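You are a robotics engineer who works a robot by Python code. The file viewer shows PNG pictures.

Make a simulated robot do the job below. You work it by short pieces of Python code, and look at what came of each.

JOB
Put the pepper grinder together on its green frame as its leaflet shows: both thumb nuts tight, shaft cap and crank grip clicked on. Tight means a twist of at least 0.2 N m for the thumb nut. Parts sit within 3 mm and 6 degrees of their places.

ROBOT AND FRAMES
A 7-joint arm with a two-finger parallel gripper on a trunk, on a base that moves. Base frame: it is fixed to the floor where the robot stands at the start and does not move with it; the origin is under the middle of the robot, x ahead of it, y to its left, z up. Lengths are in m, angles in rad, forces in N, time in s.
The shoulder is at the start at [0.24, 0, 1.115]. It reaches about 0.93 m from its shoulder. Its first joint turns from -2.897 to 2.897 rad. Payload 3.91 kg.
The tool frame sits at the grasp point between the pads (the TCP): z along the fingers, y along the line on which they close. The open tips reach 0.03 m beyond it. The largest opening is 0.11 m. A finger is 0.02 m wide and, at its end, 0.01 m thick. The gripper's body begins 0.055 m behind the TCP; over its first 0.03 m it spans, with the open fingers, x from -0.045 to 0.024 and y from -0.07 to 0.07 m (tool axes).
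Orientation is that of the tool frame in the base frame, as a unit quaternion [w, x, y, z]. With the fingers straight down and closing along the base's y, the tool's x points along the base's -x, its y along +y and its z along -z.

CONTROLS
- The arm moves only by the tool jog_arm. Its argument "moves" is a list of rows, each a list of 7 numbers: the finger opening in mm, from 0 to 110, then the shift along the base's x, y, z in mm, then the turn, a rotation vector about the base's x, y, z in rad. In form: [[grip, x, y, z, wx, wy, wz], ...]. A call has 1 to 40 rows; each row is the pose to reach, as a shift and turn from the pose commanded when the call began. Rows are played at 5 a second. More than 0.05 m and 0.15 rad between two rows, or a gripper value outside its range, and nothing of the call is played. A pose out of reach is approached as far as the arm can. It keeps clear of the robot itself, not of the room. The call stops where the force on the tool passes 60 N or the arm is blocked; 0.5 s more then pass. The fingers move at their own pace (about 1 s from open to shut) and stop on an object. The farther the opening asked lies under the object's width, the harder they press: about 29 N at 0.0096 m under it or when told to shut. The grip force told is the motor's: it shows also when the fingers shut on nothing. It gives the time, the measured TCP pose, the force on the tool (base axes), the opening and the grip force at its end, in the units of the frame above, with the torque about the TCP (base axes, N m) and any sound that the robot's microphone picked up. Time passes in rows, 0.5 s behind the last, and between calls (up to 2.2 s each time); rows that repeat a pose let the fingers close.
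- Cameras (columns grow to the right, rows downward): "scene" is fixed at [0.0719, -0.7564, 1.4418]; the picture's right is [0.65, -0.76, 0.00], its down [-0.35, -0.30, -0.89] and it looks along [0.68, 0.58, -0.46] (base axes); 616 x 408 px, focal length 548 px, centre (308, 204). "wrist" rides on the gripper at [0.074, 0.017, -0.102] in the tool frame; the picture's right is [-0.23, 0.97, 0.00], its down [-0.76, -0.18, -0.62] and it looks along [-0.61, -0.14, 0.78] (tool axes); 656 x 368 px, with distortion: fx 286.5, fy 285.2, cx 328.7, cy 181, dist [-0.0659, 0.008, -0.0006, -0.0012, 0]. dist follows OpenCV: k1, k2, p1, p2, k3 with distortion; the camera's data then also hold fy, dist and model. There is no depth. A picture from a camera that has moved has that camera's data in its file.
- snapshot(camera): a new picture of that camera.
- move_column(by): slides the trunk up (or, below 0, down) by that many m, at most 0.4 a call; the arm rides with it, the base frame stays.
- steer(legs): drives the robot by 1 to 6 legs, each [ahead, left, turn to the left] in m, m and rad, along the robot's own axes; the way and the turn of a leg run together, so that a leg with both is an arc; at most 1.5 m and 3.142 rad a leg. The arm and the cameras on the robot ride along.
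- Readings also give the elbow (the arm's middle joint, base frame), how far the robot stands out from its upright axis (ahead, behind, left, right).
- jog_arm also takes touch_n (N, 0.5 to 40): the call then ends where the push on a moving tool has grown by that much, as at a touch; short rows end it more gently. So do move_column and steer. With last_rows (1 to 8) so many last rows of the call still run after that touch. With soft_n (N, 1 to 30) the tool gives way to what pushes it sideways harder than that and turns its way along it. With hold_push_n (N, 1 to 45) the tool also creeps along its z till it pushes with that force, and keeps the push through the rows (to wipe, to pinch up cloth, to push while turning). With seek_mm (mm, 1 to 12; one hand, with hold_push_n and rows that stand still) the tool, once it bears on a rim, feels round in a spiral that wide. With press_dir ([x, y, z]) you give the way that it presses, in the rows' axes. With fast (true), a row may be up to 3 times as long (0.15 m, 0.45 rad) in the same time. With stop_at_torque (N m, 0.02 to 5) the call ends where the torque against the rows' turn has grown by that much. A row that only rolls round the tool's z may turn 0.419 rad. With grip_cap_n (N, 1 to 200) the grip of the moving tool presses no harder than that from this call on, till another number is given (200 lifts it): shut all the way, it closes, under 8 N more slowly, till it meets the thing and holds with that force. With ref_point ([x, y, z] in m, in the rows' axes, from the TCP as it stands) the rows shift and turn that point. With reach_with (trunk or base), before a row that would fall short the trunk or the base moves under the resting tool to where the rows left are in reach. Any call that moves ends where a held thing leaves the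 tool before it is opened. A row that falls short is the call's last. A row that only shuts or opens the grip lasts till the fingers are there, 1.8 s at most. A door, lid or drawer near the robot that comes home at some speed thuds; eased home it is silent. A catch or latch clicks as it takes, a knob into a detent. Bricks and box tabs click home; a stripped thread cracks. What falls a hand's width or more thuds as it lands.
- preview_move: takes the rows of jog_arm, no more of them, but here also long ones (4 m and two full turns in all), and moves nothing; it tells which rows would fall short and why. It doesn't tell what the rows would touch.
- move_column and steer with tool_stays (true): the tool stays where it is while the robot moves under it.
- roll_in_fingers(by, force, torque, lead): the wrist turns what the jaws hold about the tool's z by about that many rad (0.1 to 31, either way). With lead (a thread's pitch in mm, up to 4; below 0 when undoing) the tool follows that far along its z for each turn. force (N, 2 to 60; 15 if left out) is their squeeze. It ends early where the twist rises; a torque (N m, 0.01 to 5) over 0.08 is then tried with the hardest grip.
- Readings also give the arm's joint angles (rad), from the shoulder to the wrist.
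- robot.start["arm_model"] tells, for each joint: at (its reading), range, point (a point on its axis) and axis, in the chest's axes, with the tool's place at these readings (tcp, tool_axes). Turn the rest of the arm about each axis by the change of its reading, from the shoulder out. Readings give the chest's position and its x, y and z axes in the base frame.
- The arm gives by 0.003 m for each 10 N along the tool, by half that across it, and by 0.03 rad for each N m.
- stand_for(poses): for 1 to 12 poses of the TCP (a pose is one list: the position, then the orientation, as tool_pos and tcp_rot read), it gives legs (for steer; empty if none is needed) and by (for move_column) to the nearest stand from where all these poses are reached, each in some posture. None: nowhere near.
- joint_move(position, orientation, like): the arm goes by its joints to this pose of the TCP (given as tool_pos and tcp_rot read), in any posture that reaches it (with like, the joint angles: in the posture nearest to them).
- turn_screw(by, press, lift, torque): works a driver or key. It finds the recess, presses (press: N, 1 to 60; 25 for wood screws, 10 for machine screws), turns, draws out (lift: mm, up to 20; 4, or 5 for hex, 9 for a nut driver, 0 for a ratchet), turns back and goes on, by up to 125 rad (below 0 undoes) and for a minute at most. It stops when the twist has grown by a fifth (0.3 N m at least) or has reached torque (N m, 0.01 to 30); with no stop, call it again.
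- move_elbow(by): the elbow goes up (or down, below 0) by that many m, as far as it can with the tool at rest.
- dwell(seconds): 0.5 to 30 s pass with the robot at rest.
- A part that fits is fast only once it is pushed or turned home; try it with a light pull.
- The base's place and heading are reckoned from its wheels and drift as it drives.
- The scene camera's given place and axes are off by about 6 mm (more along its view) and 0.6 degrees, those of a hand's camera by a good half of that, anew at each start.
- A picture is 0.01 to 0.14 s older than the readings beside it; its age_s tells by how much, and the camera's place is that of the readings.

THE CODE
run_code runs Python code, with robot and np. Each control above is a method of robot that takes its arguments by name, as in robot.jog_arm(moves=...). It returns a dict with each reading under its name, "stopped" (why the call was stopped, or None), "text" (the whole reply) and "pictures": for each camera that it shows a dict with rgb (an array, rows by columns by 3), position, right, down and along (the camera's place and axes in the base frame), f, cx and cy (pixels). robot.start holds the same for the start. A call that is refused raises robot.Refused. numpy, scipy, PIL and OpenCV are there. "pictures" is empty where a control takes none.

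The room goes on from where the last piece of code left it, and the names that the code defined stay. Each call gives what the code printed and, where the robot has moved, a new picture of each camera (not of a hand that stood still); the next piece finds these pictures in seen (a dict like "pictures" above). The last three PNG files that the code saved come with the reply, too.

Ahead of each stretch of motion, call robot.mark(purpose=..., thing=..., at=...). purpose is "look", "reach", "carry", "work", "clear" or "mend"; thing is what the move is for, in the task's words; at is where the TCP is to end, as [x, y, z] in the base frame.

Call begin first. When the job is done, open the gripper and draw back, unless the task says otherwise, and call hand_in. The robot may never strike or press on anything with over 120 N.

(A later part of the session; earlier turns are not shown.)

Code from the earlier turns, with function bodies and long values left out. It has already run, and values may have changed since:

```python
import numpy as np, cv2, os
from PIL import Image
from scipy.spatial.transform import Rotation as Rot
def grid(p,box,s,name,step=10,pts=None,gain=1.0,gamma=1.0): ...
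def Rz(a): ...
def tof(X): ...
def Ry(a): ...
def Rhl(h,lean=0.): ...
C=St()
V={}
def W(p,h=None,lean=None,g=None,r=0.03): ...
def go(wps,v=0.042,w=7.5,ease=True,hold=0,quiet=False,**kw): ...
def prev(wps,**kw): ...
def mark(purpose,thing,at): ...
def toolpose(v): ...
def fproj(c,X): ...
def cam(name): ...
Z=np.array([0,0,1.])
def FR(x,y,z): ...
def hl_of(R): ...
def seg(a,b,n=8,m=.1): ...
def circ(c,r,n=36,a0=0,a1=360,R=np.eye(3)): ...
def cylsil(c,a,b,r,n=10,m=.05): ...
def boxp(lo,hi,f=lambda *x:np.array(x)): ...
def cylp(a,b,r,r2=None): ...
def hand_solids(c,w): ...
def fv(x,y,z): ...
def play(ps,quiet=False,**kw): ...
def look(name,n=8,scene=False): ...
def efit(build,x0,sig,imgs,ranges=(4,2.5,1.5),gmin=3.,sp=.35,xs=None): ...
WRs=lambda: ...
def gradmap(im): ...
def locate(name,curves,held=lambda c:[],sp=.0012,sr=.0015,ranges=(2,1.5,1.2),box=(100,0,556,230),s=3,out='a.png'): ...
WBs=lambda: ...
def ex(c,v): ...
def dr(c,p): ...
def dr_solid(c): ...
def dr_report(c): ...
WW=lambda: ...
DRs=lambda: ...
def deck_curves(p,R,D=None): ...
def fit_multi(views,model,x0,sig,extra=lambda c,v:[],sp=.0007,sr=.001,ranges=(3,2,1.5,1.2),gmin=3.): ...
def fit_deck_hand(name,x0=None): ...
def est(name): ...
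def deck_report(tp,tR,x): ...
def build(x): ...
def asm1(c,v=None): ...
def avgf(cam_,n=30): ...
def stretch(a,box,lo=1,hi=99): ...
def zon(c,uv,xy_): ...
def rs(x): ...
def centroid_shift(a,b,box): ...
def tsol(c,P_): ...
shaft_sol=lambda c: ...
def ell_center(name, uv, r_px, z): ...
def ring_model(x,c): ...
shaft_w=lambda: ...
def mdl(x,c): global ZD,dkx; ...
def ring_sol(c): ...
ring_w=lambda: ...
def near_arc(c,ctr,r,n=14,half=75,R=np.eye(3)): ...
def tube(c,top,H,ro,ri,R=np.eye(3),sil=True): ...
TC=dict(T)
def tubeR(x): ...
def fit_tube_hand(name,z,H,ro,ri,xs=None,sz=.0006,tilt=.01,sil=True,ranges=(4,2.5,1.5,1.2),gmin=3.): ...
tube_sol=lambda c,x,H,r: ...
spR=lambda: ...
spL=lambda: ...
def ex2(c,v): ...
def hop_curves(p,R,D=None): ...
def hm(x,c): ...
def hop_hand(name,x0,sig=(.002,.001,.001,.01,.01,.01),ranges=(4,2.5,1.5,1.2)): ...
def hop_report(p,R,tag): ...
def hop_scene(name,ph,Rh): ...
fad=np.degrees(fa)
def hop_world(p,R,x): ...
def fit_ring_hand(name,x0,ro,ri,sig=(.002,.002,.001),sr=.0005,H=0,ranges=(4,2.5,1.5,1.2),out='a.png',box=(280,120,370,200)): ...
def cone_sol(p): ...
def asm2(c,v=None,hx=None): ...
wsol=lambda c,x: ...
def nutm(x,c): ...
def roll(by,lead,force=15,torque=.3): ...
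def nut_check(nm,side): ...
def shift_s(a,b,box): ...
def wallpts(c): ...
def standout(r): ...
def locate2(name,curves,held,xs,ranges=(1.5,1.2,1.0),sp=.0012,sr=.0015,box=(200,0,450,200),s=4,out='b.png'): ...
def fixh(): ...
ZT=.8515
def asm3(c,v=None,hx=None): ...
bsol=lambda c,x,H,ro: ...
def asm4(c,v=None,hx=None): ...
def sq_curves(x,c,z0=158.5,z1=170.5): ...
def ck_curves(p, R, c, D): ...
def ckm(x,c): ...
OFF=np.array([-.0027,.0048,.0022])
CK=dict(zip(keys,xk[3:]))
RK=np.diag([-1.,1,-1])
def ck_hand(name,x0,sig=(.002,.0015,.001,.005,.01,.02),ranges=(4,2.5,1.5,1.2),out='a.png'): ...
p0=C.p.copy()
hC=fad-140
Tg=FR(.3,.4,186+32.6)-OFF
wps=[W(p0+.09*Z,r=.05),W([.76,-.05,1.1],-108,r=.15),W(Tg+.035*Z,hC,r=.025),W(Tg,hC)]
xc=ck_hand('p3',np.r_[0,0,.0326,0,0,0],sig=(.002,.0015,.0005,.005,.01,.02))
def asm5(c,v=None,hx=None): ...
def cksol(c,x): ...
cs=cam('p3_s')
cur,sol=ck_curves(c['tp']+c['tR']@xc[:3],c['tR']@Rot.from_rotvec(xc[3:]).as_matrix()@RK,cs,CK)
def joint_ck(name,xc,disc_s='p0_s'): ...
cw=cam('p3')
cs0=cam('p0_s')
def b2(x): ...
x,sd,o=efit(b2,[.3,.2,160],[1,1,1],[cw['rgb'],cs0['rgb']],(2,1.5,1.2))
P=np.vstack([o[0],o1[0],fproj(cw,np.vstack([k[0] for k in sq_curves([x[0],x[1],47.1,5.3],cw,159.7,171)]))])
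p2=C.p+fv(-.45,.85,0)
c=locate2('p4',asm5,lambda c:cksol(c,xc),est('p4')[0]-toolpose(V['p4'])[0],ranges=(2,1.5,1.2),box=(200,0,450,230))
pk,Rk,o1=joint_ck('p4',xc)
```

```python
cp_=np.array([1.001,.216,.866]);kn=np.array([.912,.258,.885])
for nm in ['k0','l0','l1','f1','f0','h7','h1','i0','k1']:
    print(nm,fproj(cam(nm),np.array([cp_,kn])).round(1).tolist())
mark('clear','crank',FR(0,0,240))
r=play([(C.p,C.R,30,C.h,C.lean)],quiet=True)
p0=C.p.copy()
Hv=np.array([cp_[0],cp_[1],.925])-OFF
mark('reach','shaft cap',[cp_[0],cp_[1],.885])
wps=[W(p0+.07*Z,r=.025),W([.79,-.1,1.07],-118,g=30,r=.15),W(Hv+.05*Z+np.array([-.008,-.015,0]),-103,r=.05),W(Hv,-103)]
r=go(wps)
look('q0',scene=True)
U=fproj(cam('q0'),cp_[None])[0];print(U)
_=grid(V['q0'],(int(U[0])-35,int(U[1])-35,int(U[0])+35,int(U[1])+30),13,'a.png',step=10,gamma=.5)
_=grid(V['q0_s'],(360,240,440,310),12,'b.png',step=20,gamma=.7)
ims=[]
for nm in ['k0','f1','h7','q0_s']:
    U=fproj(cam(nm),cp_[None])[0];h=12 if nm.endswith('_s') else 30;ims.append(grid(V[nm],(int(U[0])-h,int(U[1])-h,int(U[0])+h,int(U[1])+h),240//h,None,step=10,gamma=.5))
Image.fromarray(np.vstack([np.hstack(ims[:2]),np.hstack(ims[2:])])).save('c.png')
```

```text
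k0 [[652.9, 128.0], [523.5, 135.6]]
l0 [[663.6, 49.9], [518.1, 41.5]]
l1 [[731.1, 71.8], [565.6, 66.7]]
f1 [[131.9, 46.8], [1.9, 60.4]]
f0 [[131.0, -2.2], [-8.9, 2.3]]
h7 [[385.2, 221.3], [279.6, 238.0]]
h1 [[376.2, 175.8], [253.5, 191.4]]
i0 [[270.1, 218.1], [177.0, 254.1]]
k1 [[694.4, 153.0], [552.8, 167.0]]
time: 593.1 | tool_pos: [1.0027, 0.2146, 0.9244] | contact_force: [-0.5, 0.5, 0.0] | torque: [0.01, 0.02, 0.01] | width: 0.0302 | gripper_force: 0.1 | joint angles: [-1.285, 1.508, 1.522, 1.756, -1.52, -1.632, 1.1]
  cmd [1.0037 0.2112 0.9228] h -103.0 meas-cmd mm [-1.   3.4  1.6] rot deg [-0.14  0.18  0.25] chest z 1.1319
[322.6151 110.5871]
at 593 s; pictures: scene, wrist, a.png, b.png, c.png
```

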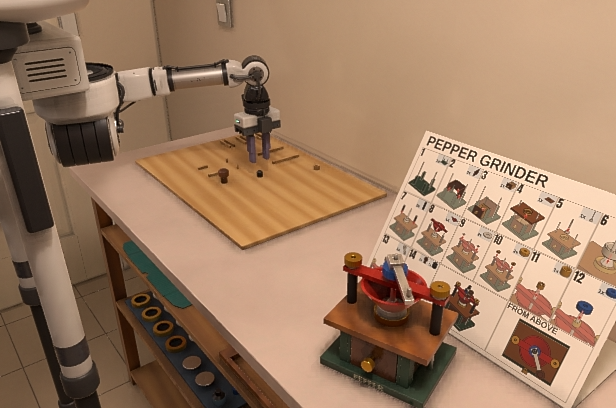

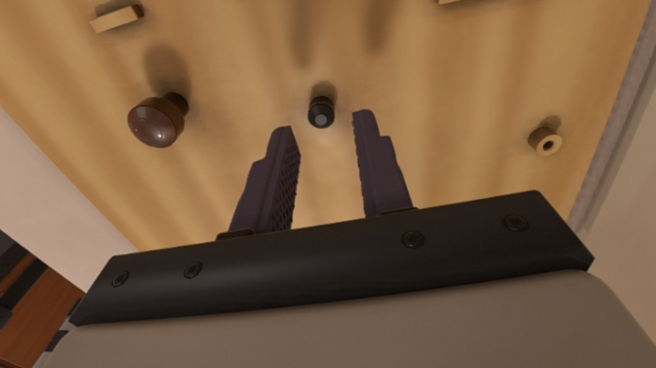

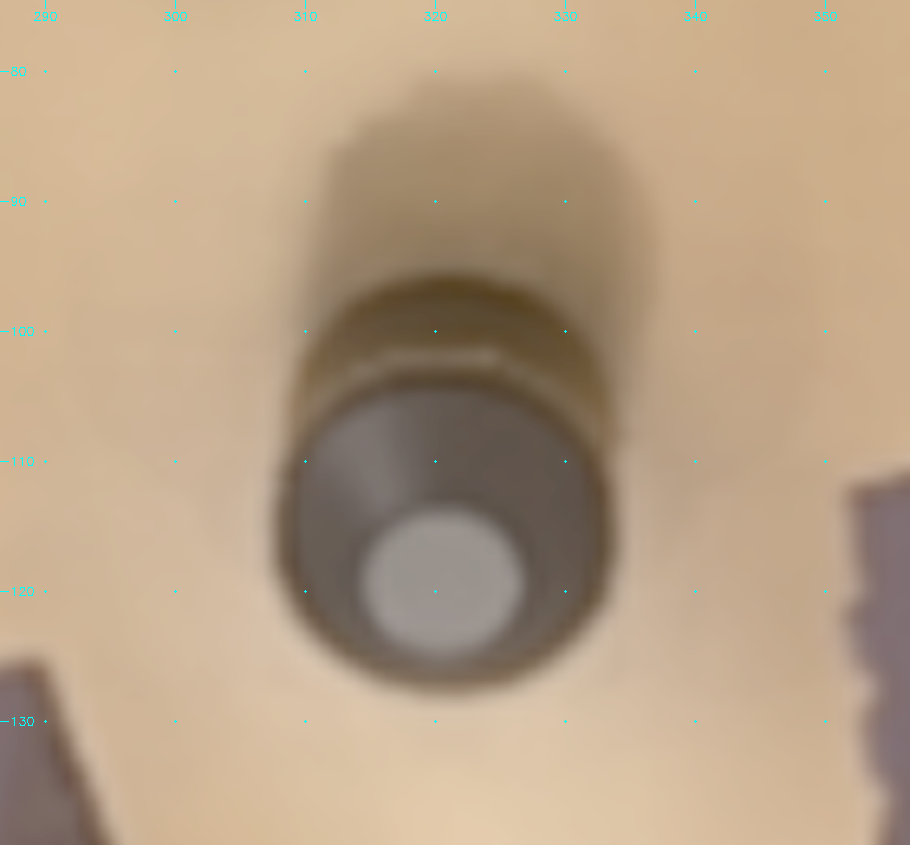

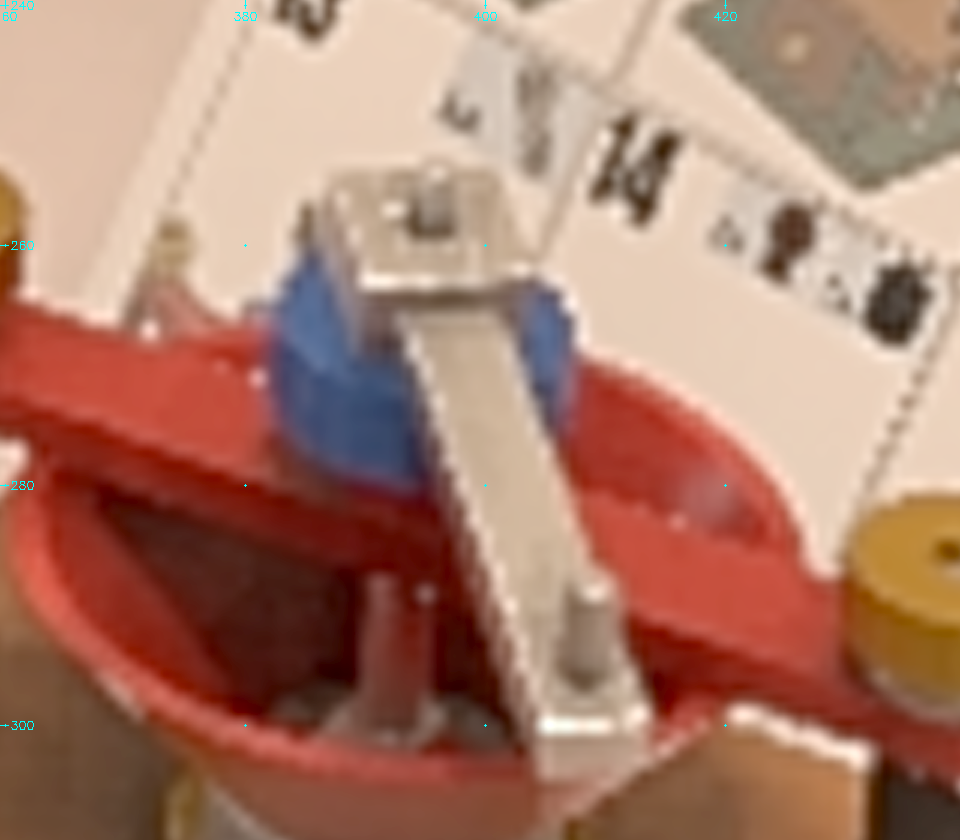

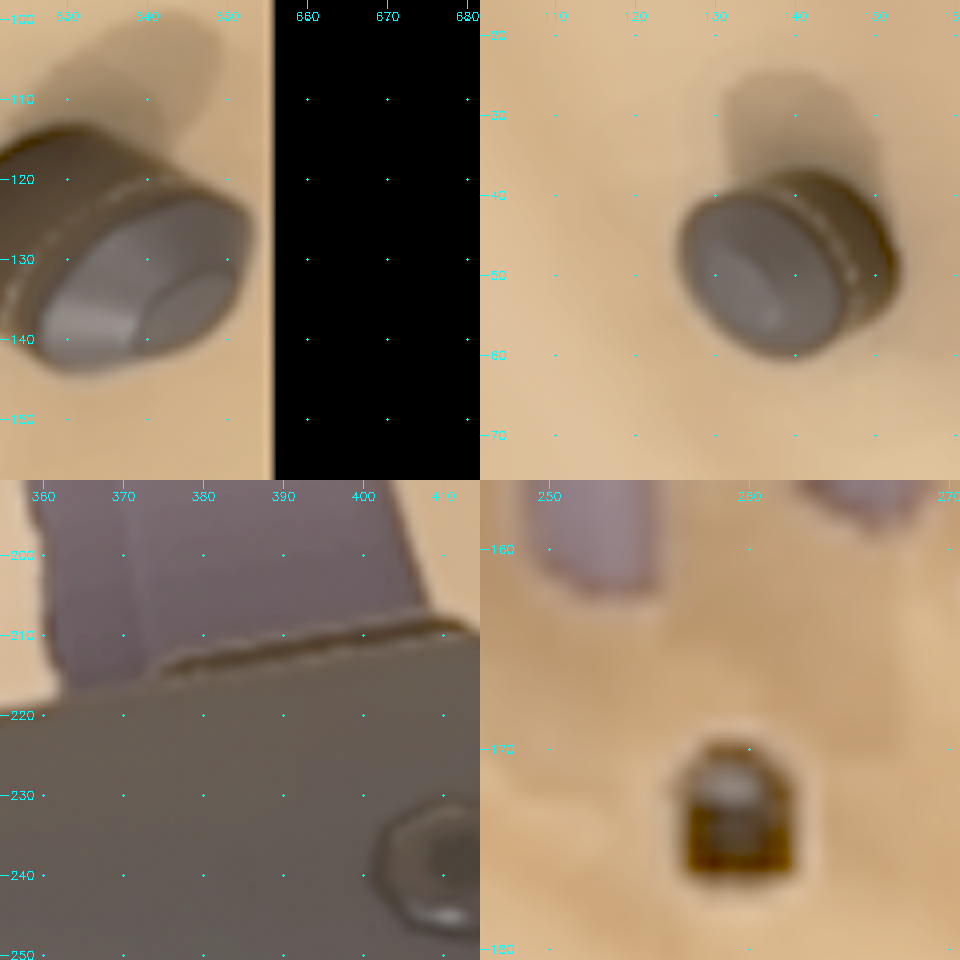

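```python
def ck_full(p,R,c,D):
    cur,sol=ck_curves(p,R,c,D);f=lambda a,b,z:p+R@np.array([a,b,z])*1e-3
    cur=cur+[seg(f(D['Le'],-D['w'],0),f(D['Le'],D['w'],0),6,.15),seg(f(14,-D['w'],0),f(D['Le'],-D['w'],0),20,.05),seg(f(14,D['w'],0),f(D['Le'],D['w'],0),20,.05)]
    return cur,sol+[boxp((10,-D['w']+.4,.4),(D['Le']-.4,D['w']-.4,D['t']-.4),f)]
def ck_pose(x):
    R=Rz(np.radians(x[3]))@Ry(np.radians(x[4]))@Rot.from_rotvec([np.radians(x[5]),0,0]).as_matrix();return FR(*x[:3]),R
def ck_scene(nm,xs,extra=[],out='b.png',sig=(.4,.4,1.,2,4,1.5),ranges=(2,1.5,1.2,1.)):
    c=cam(nm)
    def b1(x):
        cur,sol=ck_full(*ck_pose(x),c,CK);return [(c,cur,sol+extra)]
    x,sd,o=efit(b1,[.2,.5,159,-133,3,0],sig,[c['rgb']],ranges,xs=xs);p,R=ck_pose(x)
    print('crank',x.round(2),'sd',sd.round(2),'pin top',tof(p+R@np.array([CK['L'],0,CK['zp']])*1e-3).round(2))
    if out:grid(c,(365,240,435,312),13,out,step=20,gamma=.7,pts=o[0])
    return x
CK['t']=6.8
xs_=ck_scene('q0_s',[.2,.5,159.5,-133,5,0])
def cap_curves(c,bot,x,R=np.eye(3)):
    H1,H2,r1,r2=x;ax=R[:,2]
    cur=[circ(bot+ax*H2,r2,20,R=R),circ(bot+ax*H1,r1,36,R=R),near_arc(c,bot,r1,R=R)]+cylsil(c,bot+ax*H1,bot,r1,8,.15)
    return cur,[cylp(bot+ax*H1,bot+ax*(H2-.0003),r1-.0004,r2-.0004)]
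xq,sd,oo=fit_multi(['q0','f1','k0'],lambda x,c:cap_curves(c,np.r_[x[:2],ZT],x[2:]),[1.0,.2145,.013,.017,.0076,.0036],[.002,.002,.002,.002,.001,.001],ranges=(3,2,1.5,1.2));print(xq.round(4),(sd*1e3).round(2))
ims=[]
for nm,o in zip(['q0','f1','k0'],oo):
    U=fproj(cam(nm),np.r_[xq[:2],.861][None])[0];h=25;ims.append(grid(V[nm],(int(U[0])-h,int(U[1])-h,int(U[0])+h,int(U[1])+h),9,None,step=10,gamma=.5,pts=o))
Image.fromarray(np.hstack(ims)).save('c.png')
```

```text
efit n [147] med [0.22]
crank [   0.29    0.35  159.91 -133.54    7.2     2.  ] sd [0.36 0.2  0.29 0.16 0.23 0.63] pin top [-55.79 -44.66 172.08]
efit n [86, 81, 21] med [0.12, 0.22, 0.59]
q0 [ 1.13 -0.13 -0.19] [ 0.01 -0.01  0.  ]
f1 [-0.05  1.25  0.15] [ 0.02 -0.   -0.02]
k0 [-0.97 -0.87 -0.19] [-0.    0.01 -0.03]
[0.9991 0.2124 0.0123 0.0172 0.0083 0.0035] [0.46 0.44 0.19 0.19 0.04 0.05]
at 593 s; pictures: b.png, c.png
```

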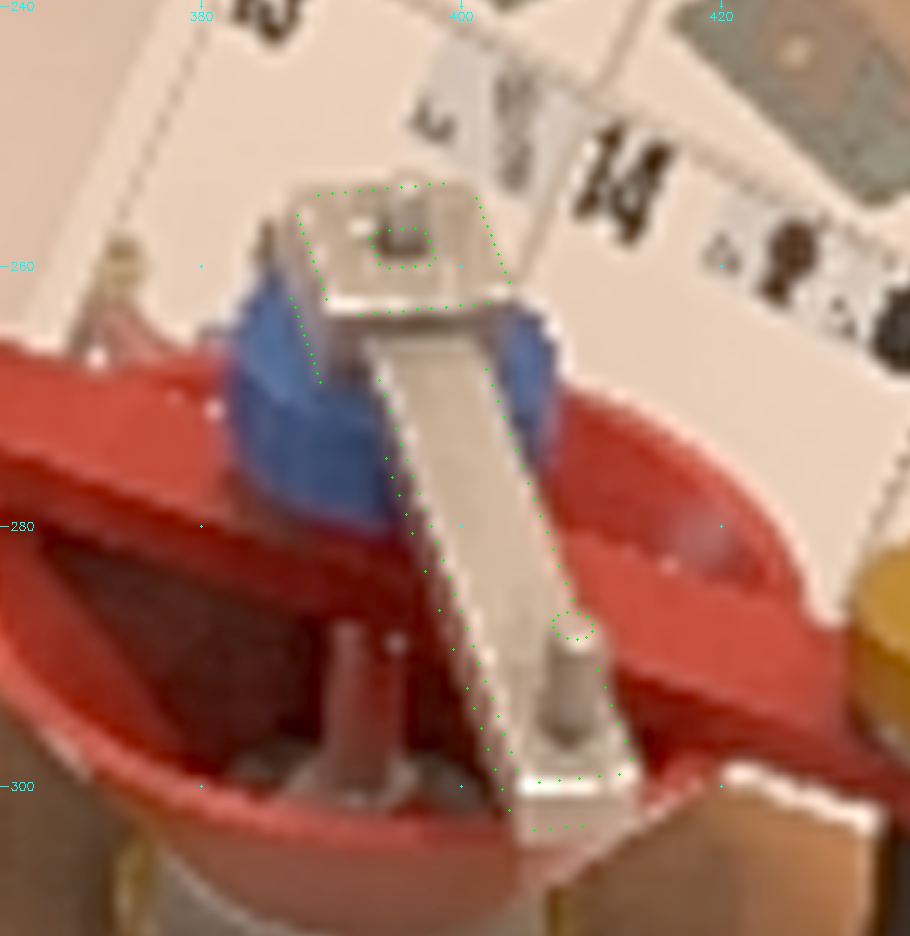

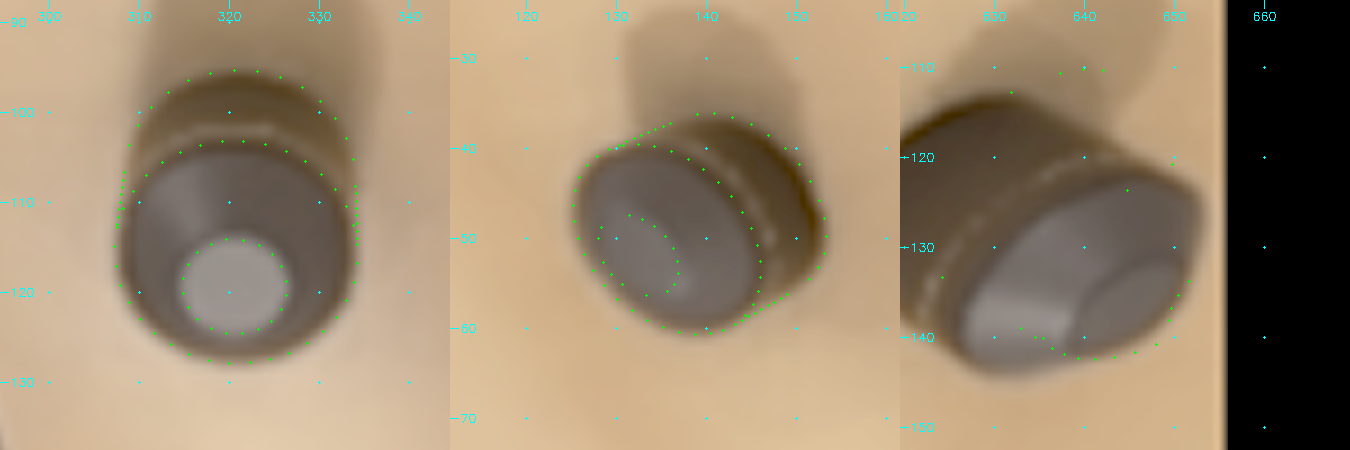

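```python
V['q0'].pop('adj');V['f1'].pop('adj')
xq,sd,oo=fit_multi(['q0','f1'],lambda x,c:cap_curves(c,np.r_[x[:2],ZT],x[2:]),xq,[.002,.002,.002,.002,.001,.001],ranges=(2,1.5,1.2));print(xq.round(4),(sd*1e3).round(2))
CP=xq[2:].copy();c=cam('q0')
G=np.r_[xq[:2],ZT+.003+.0302];Gc=C.p+(G-c['tp']);print(Gc-C.p)
r=go(W(Gc,g=26),v=.02,quiet=True)
look('q1')
def cap_hand(name,z,xs=None,sz=.0006,tilt=.005,out='a.png',ranges=(4,2.5,1.5,1.2)):
    def build(x):
        cur,sol=cap_curves(TC,x[:3],CP,tubeR(x));return [(TC,cur,sol+hand_solids(TC,V[name]['width']))]
    x,sd,o=efit(build,[0,0,z,0,0],[.002,.001,sz,tilt*.5,tilt],[V[name]['rgb']],ranges,xs=xs)
    print(name,'bottom',(x[:3]*1e3).round(2),'tilt',np.degrees(x[3:]).round(2),'sd',(sd[:3]*1e3).round(2))
    if out:grid(V[name],(290,105,360,175),12,out,step=10,gamma=.5,pts=o[0])
    return x
xp=cap_hand('q1',.0332,tilt=.002)
assert np.linalg.norm(xp[:2])<.0035
pc=C.p+cam('q1')['tR']@np.r_[xp[:2]*.7,0]
r=play([(pc,C.R,26,C.h,C.lean),(pc,C.R,0,C.h,C.lean),(pc,C.R,0,C.h,C.lean)])
look('q2');xp=cap_hand('q2',xp[2],sz=.0004)
```

```text
efit n [86, 79] med [0.12, 0.2]
q0 [ 0.55 -0.57  0.05] [ 0. -0.  0.]
f1 [-0.47  0.65  0.39] [ 0.02  0.01 -0.01]
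[0.9984 0.2118 0.0121 0.017  0.0084 0.0035] [0.54 0.5  0.2  0.21 0.04 0.05]
[-0.0044 -0.0025 -0.0404]
efit n [86] med [0.24]
q1 bottom [ 0.58  0.23 32.96] tilt [-0.   -0.04] sd [0.18 0.06 0.32]
time: 595.6 | tool_pos: [0.9985, 0.2132, 0.8853] | contact_force: [0.6, -0.4, 1.4] | mean force: [-0.27, -0.22, 0.49] | torque: [0.0, 0.0, 0.01] | width: 0.0157 | gripper_force: 28.6 | joint angles: [-1.295, 1.449, 1.576, 1.77, -1.452, -1.59, 1.096]
  cmd [0.9995 0.209  0.8824] h -103.0 meas-cmd mm [-1.   4.2  2.9] rot deg [-0.12  0.34  0.25] chest z 1.1319
efit n [59] med [0.25]
q2 bottom [-0.88  0.04 32.92] tilt [ 0.03 -0.24] sd [0.19 0.08 0.33]
at 596 s; pictures: scene, wrist, a.png
```

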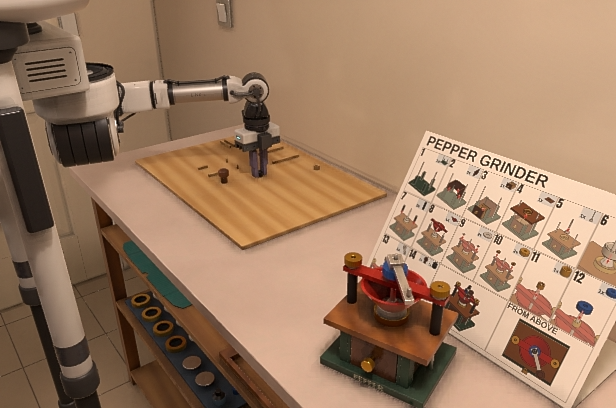

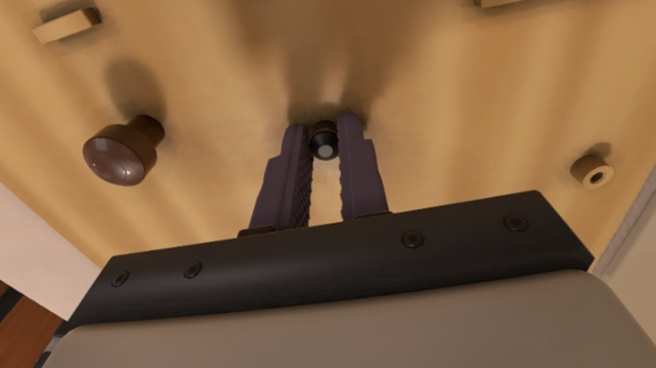

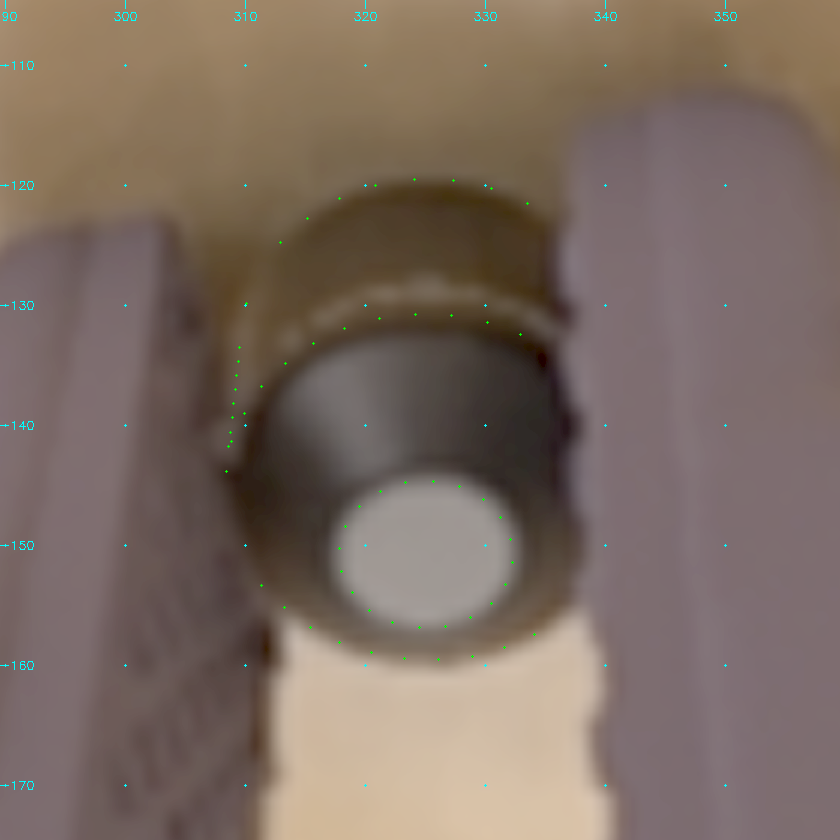

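```python
mark('carry','shaft cap',FR(0,0,204))
p0=C.p.copy();Rt=Rhl(hC);OFF=np.array([-.0025,.0038,.0016])
Tg=FR(.1,.5,184.5)-Rt@xp[:3]-OFF
r=go([W(p0+.09*Z,r=.05),W([.79,-.1,1.1],-118,r=.15),W(Tg+.03*Z,hC,r=.025),W(Tg,hC)])
look('q3',scene=True)
xp=cap_hand('q3',xp[2],xs=xp,sz=.0004)
def ck_sols(x):
    p,R=ck_pose(x);f=lambda a,b,z:p+R@np.array([a,b,z])*1e-3
    return [boxp((-11,-11,-1),(11,11,13),f),boxp((10,-7,-1),(78,7,8),f),cylp(f(70,0,7),f(70,0,22),.0038)]
def asm6(c,v=None,hx=None):
    cur,sol=asm5(c,v,hx);return cur,sol+ck_sols(xs_)
capsol=lambda c,x:[tsol(c,cylp(x[:3],x[:3]-np.array([0,0,.017]),.009))]
c=locate2('q3',asm6,lambda c:capsol(c,xp),est('q3')[0]-toolpose(V['q3'])[0],ranges=(2,1.5,1.2))
cb=c['tp']+c['tR']@xp[:3];print('cap bottom',tof(cb))
cs=cam('q3_s');cur,sol=cap_curves(cs,cb,CP)
_=grid(cs,(375,230,420,275),20,'c.png',step=10,gamma=.6,pts=fproj(cs,np.vstack([k[0] for k in cur])))
```

```text
time: 600.6 | tool_pos: [0.6457, -0.4224, 1.0718] | contact_force: [0.3, 0.3, 0.2] | torque: [0.01, -0.01, 0.02] | width: 0.0157 | gripper_force: 29.2 | joint angles: [0.321, 1.883, 1.539, 1.47, -1.88, -1.634, 0.284]
  cmd [ 0.6476 -0.4256  1.069 ] h -132.88 meas-cmd mm [-1.9  3.2  2.8] rot deg [ 0.15 -0.06  0.42] chest z 1.1322
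efit n [47] med [0.32]
q3 bottom [-1.01  0.06 32.66] tilt [-0.01  0.01] sd [0.23 0.1  0.36]
efit n [225] med [0.18]
q3 adj mm [1.42 0.47 0.19] deg [-0.05  0.05 -0.08] tcp in frame [  0.42   0.69 217.16] act-cmd [-2.8  3.4  1.3]
cap bottom [ -0.3239   0.0897 184.4979]
at 601 s; pictures: scene, wrist, a.png, b.png, c.png
```

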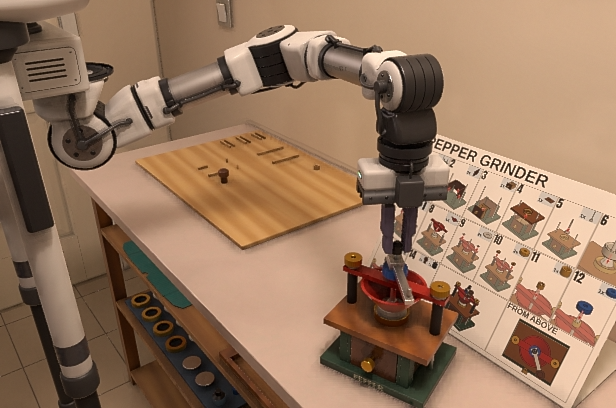

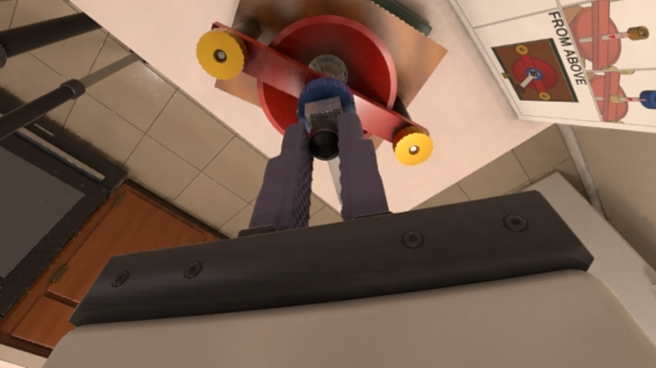

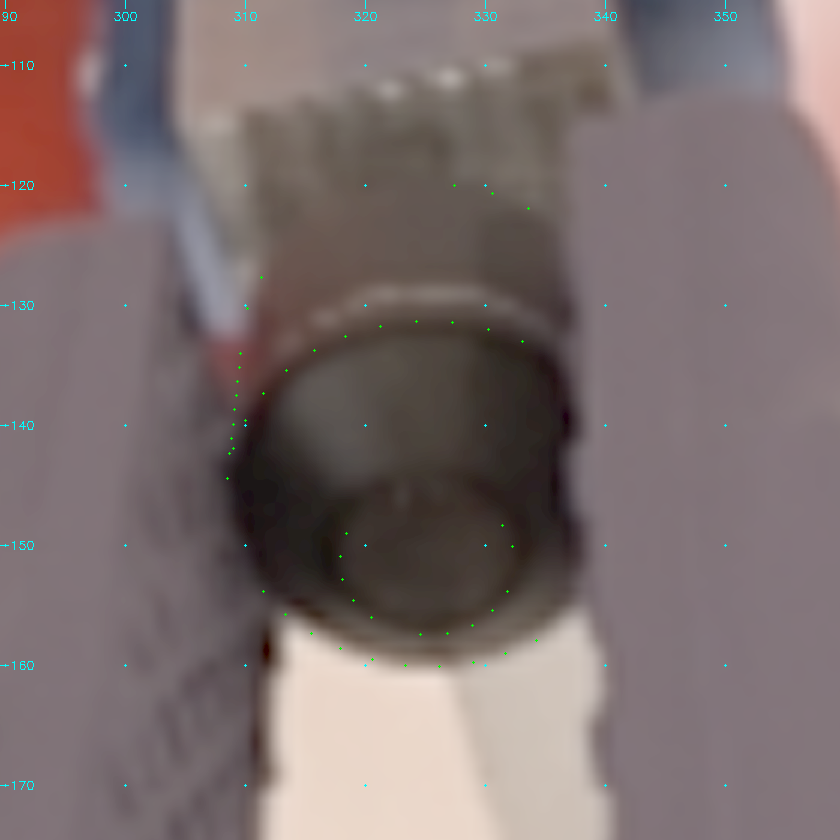

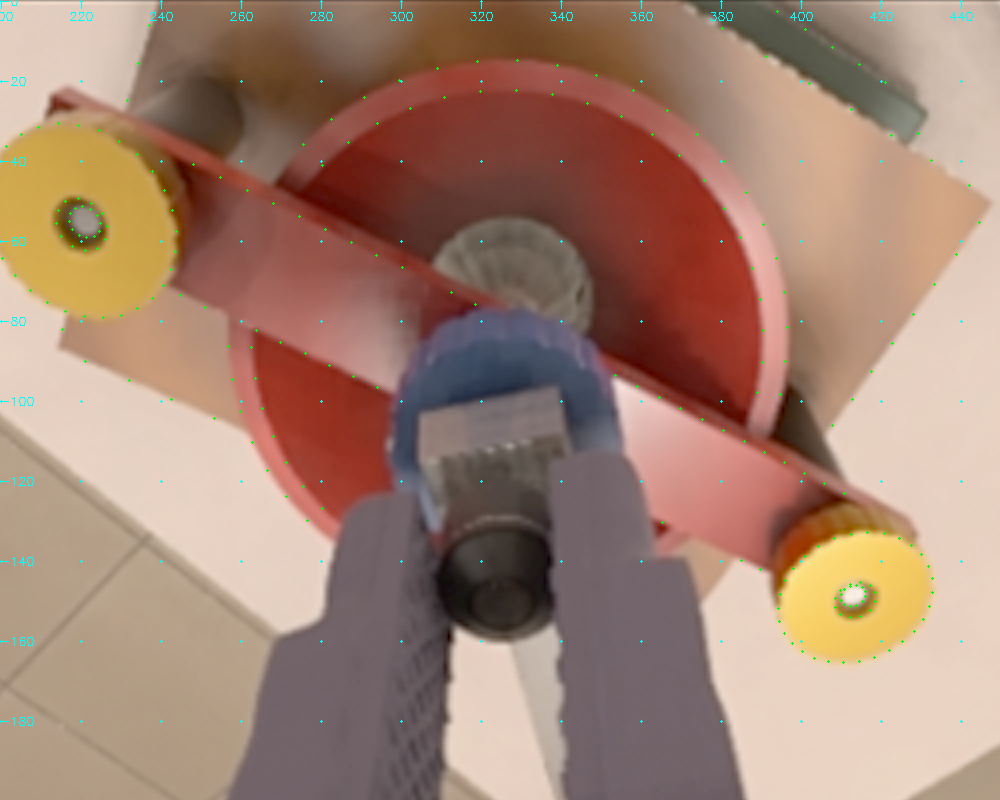

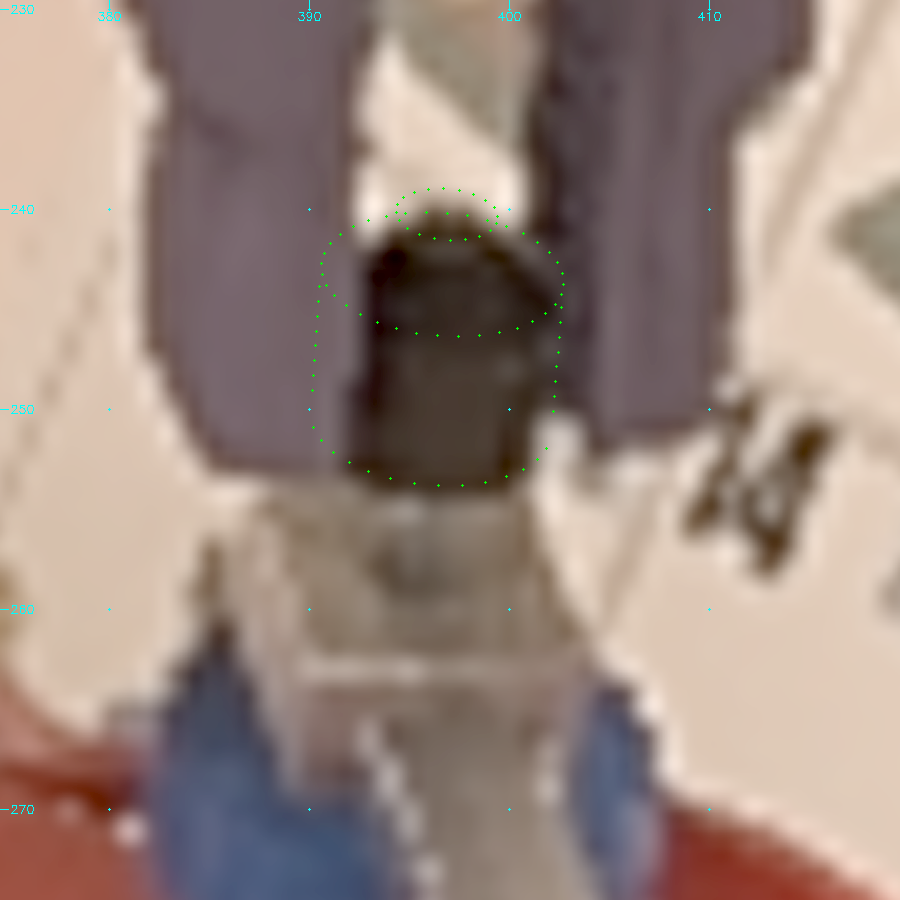

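```python
p2=C.p+fv(.2,.3,0);zc0=tof(cb)[2]-.3;pz0=C.p[2]
r=go([W(p2-.002*Z,r=0),W(p2-.016*Z)],v=.003,ease=False,touch_n=5)
print(r['text'][-400:])
def cap_check(nm):
    global xp
    look(nm,scene=True)
    x=cap_hand(nm,xp[2],xs=xp,sz=.001,tilt=.02)
    c=locate2(nm,asm6,lambda c:capsol(c,xp),est(nm)[0]-toolpose(V[nm])[0],ranges=(2,1.5,1.2),out=None)
    cb=c['tp']+c['tR']@x[:3];print('cap bottom',tof(cb))
    return ck_scene(nm+'_s',xs_,extra=hand_solids(c,V[nm]['width'])+capsol(c,x),ranges=(5,4,3,2,1.5,1.2))
xs2=cap_check('q4')
```

```text
time: 602.5 | tool_pos: [0.6444, -0.4226, 1.0615] | contact_force: [0.0, 0.1, 1.4] | torque: [0.0, 0.0, 0.01] | width: 0.0157 | gripper_force: 28.9 | joint angles: [0.314, 1.864, 1.543, 1.485, -1.864, -1.625, 0.278] | stopped in row 6: the force on the tool changed by as much as was asked; the commanded pose now lies on the row's line, as far along as the tool got
  cmd [ 0.6478 -0.4252  1.0587] h -132.88 meas-cmd mm [-3.4  2.6  2.8] rot deg [ 0.15 -0.06  0.42] chest z 1.132
avel left (down, up): [-0.647, 0.035]
robot x, y, heading: [0.2622, 0.1726, -0.223]
stands out: [0.625, 0.34, 0.34, 0.545]
chest position: [0.4007, 0.1426, 1.132]
chest axes: [[0.9753, -0.221, 0.0001], [0.221, 0.9753, -0.0001], [-0.0001, 0.0002, 1.0]]
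stopped in row 6: the force on the tool changed by as much as was asked; the commanded pose now lies on the row's line, as far along as the tool got
efit n [46] med [0.31]
q4 bottom [-0.3   0.39 31.34] tilt [ 0.06 -1.27] sd [0.31 0.16 0.52]
efit n [226] med [0.2]
q4 adj mm [ 1.96 -0.73 -0.38] deg [-0.1   0.06 -0.06] tcp in frame [  1.3    1.84 206.84] act-cmd [-2.2  4.3  1.3]
cap bottom [  1.2559   1.4515 175.4933]
efit n [117] med [0.29]
crank [  -0.08    1.25  160.13 -133.71    5.9     2.58] sd [0.36 0.22 0.37 0.19 0.31 0.81] pin top [-56.19 -43.24 173.93]
at 602 s; pictures: scene, wrist, a.png, b.png
```

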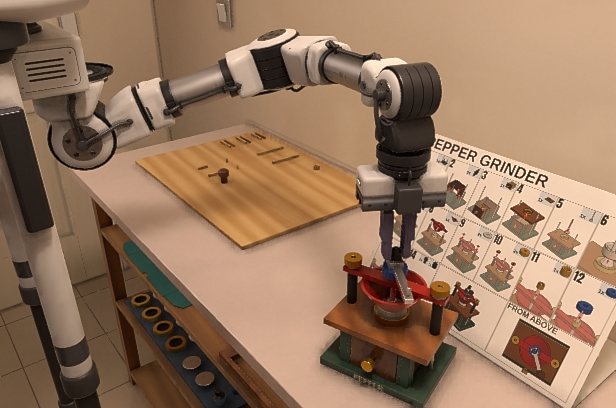

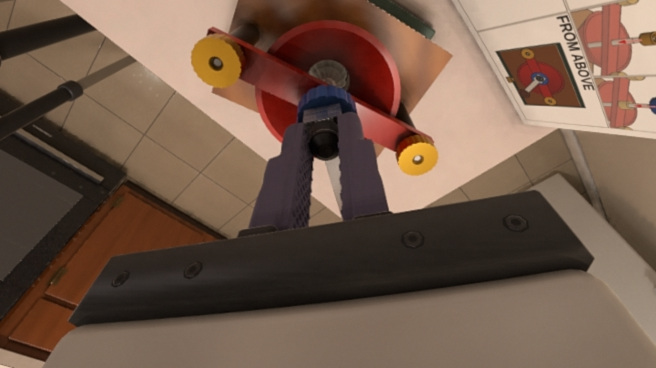

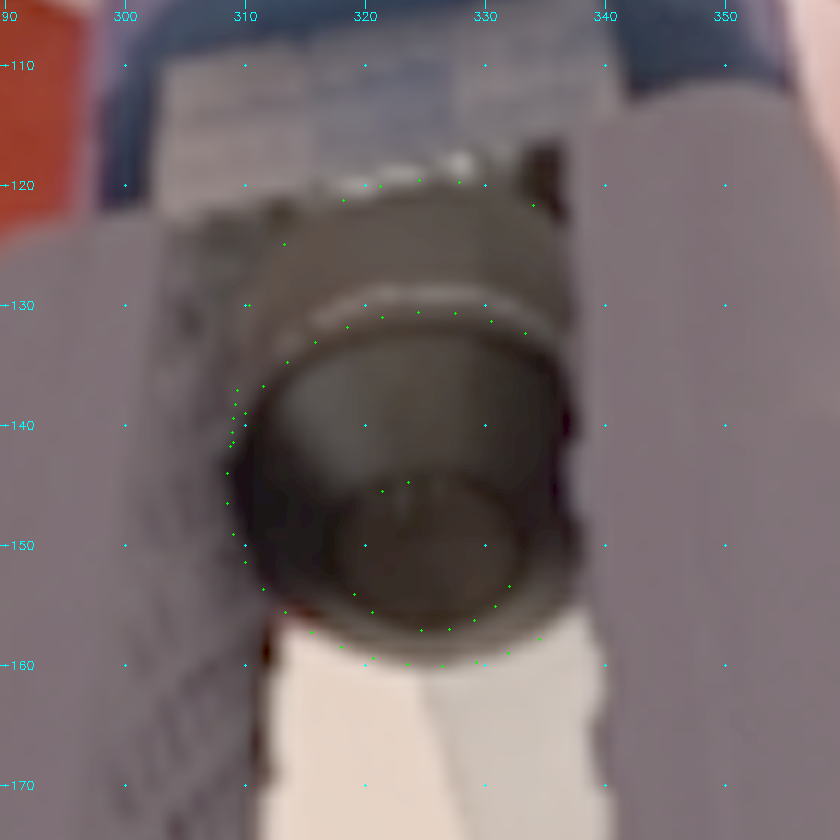

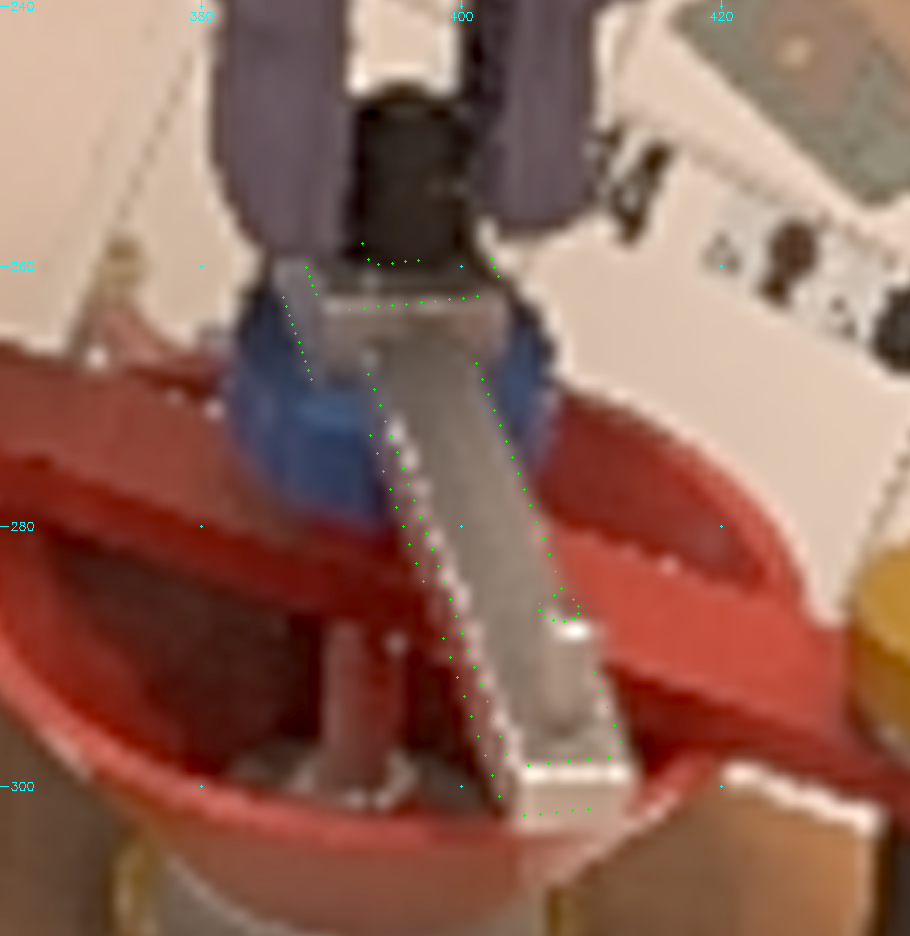

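```python
mark('work','shaft cap',FR(0,0,203.5))
p2=C.p+fv(-.3,-.4,0)
r=go([W(p2-.001*Z,r=0),W(p2-.011*Z)],v=.0012,ease=False,touch_n=22)
print({k:v for k,v in r.items() if 'sound' in k or 'heard' in k})
xs2=cap_check('q5')
```

```text
time: 604.7 | tool_pos: [0.6469, -0.4214, 1.0594] | contact_force: [0.1, -0.3, 20.1] | torque: [-0.05, -0.08, -0.02] | width: 0.0157 | gripper_force: 28.8 | joint angles: [0.314, 1.859, 1.543, 1.491, -1.852, -1.62, 0.272] | heard: snap
  cmd [ 0.6475 -0.4257  1.0477] h -132.88 meas-cmd mm [-0.6  4.3 11.7] rot deg [-0.32 -0.14  0.53] chest z 1.1333
{'heard': 'snap'}
efit n [46] med [0.28]
q5 bottom [-0.24  0.33 31.34] tilt [ 0.25 -0.87] sd [0.31 0.16 0.52]
efit n [225] med [0.23]
q5 adj mm [ 1.09  0.39 -0.98] deg [-0.03  0.12 -0.  ] tcp in frame [  0.77   2.02 205.46] act-cmd [-2.5  4.8 10.9]
cap bottom [  0.809    1.449  174.1206]
efit n [110] med [0.29]
crank [  -0.17    1.26  159.73 -133.03    4.64    1.65] sd [0.36 0.24 0.4  0.2  0.31 0.73] pin top [-55.28 -43.95 175.11]
at 605 s; pictures: scene, wrist, a.png, b.png
```

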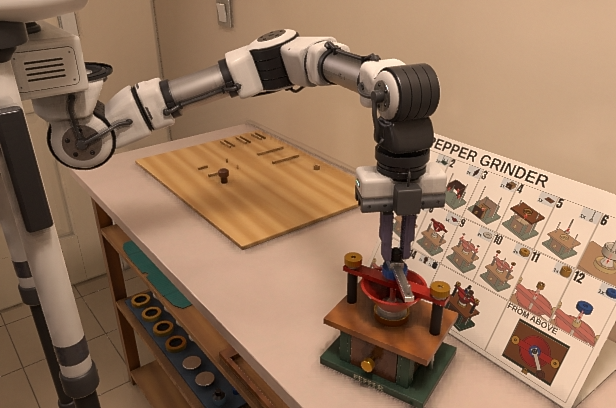

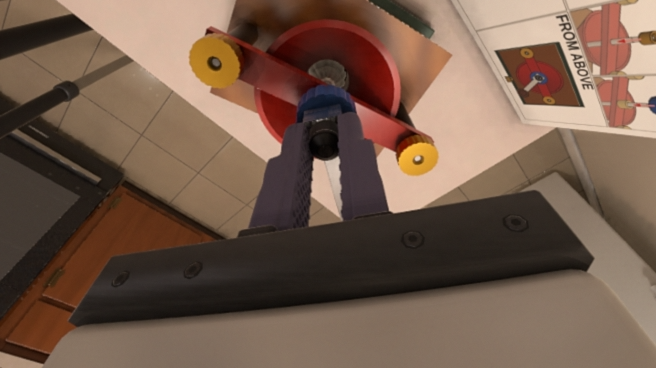

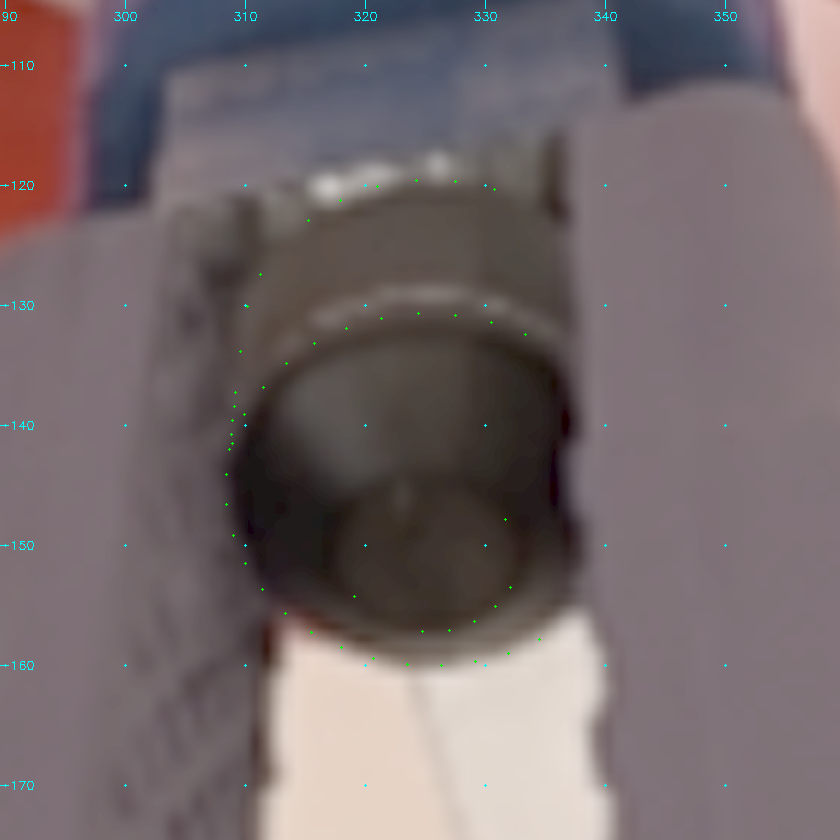

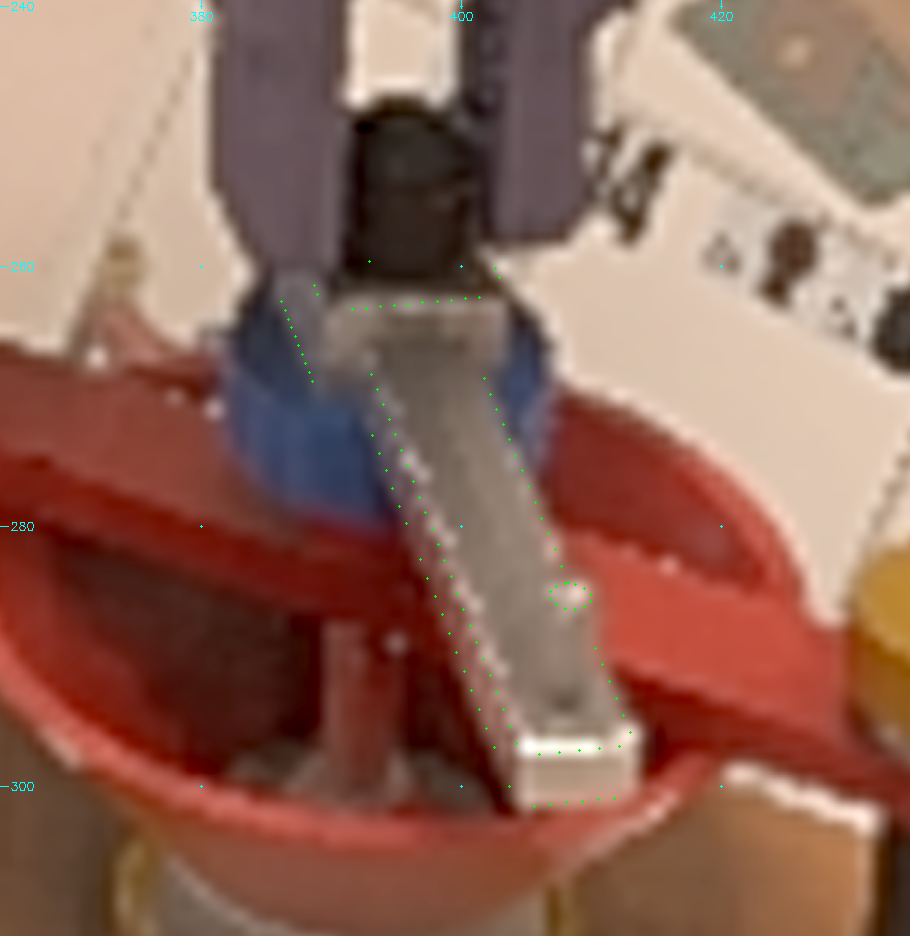

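```python
pz=C.p.copy()
r=go(W(pz+.0092*Z),v=.004,ease=False)
pn=C.p.copy()
r=go(W(pn+.004*Z),v=.001,ease=False,touch_n=4,hold=2)
xs2=cap_check('q6')
print(shift_s('q5_s','q6_s',(384,286,398,304)),shift_s('q5_s','q6_s',(402,282,418,304)))
a=np.hstack([grid(V[n+'_s'],(372,238,424,312),11,None,step=10,gamma=.7) for n in('q5','q6')]);Image.fromarray(a).save('c.png')
```

```text
time: 605.6 | tool_pos: [0.6454, -0.422, 1.0596] | contact_force: [-0.9, 0.3, 1.9] | torque: [-0.04, 0.0, -0.01] | width: 0.0157 | gripper_force: 29.0 | joint angles: [0.316, 1.859, 1.538, 1.485, -1.855, -1.627, 0.276]
  cmd [ 0.6475 -0.4257  1.0569] h -132.88 meas-cmd mm [-2.1  3.7  2.7] rot deg [ 0.26 -0.01  0.42] chest z 1.1321
time: 607.0 | tool_pos: [0.6444, -0.4223, 1.0629] | contact_force: [-0.9, 0.3, -0.8] | mean force: [0.33, -0.26, -2.05] | torque: [0.0, -0.01, 0.02] | width: 0.0157 | gripper_force: 28.8 | joint angles: [0.316, 1.859, 1.534, 1.482, -1.857, -1.634, 0.278]
  cmd [ 0.6475 -0.4257  1.0609] h -132.88 meas-cmd mm [-3.1  3.4  2. ] rot deg [0.32 0.14 0.27] chest z 1.1324
efit n [48] med [0.29]
q6 bottom [-0.22  0.43 31.31] tilt [-0.08 -0.98] sd [0.31 0.15 0.52]
efit n [223] med [0.2]
q6 adj mm [ 0.63 -0.34 -1.29] deg [-0.04  0.06 -0.05] tcp in frame [  1.19   1.08 208.1 ] act-cmd [-2.   4.   0.4]
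cap bottom [  1.2068   0.7205 176.7907]
efit n [116] med [0.25]
crank [   0.17    0.8   160.54 -133.26    6.85    0.4 ] sd [0.36 0.22 0.38 0.19 0.29 0.7 ] pin top [-55.25 -44.88 173.16]
(array([-0.07, -0.49], dtype=float32), 0.929) (array([-0.02,  0.77], dtype=float32), 0.904)
at 607 s; pictures: scene, wrist, a.png, b.png, c.png
```

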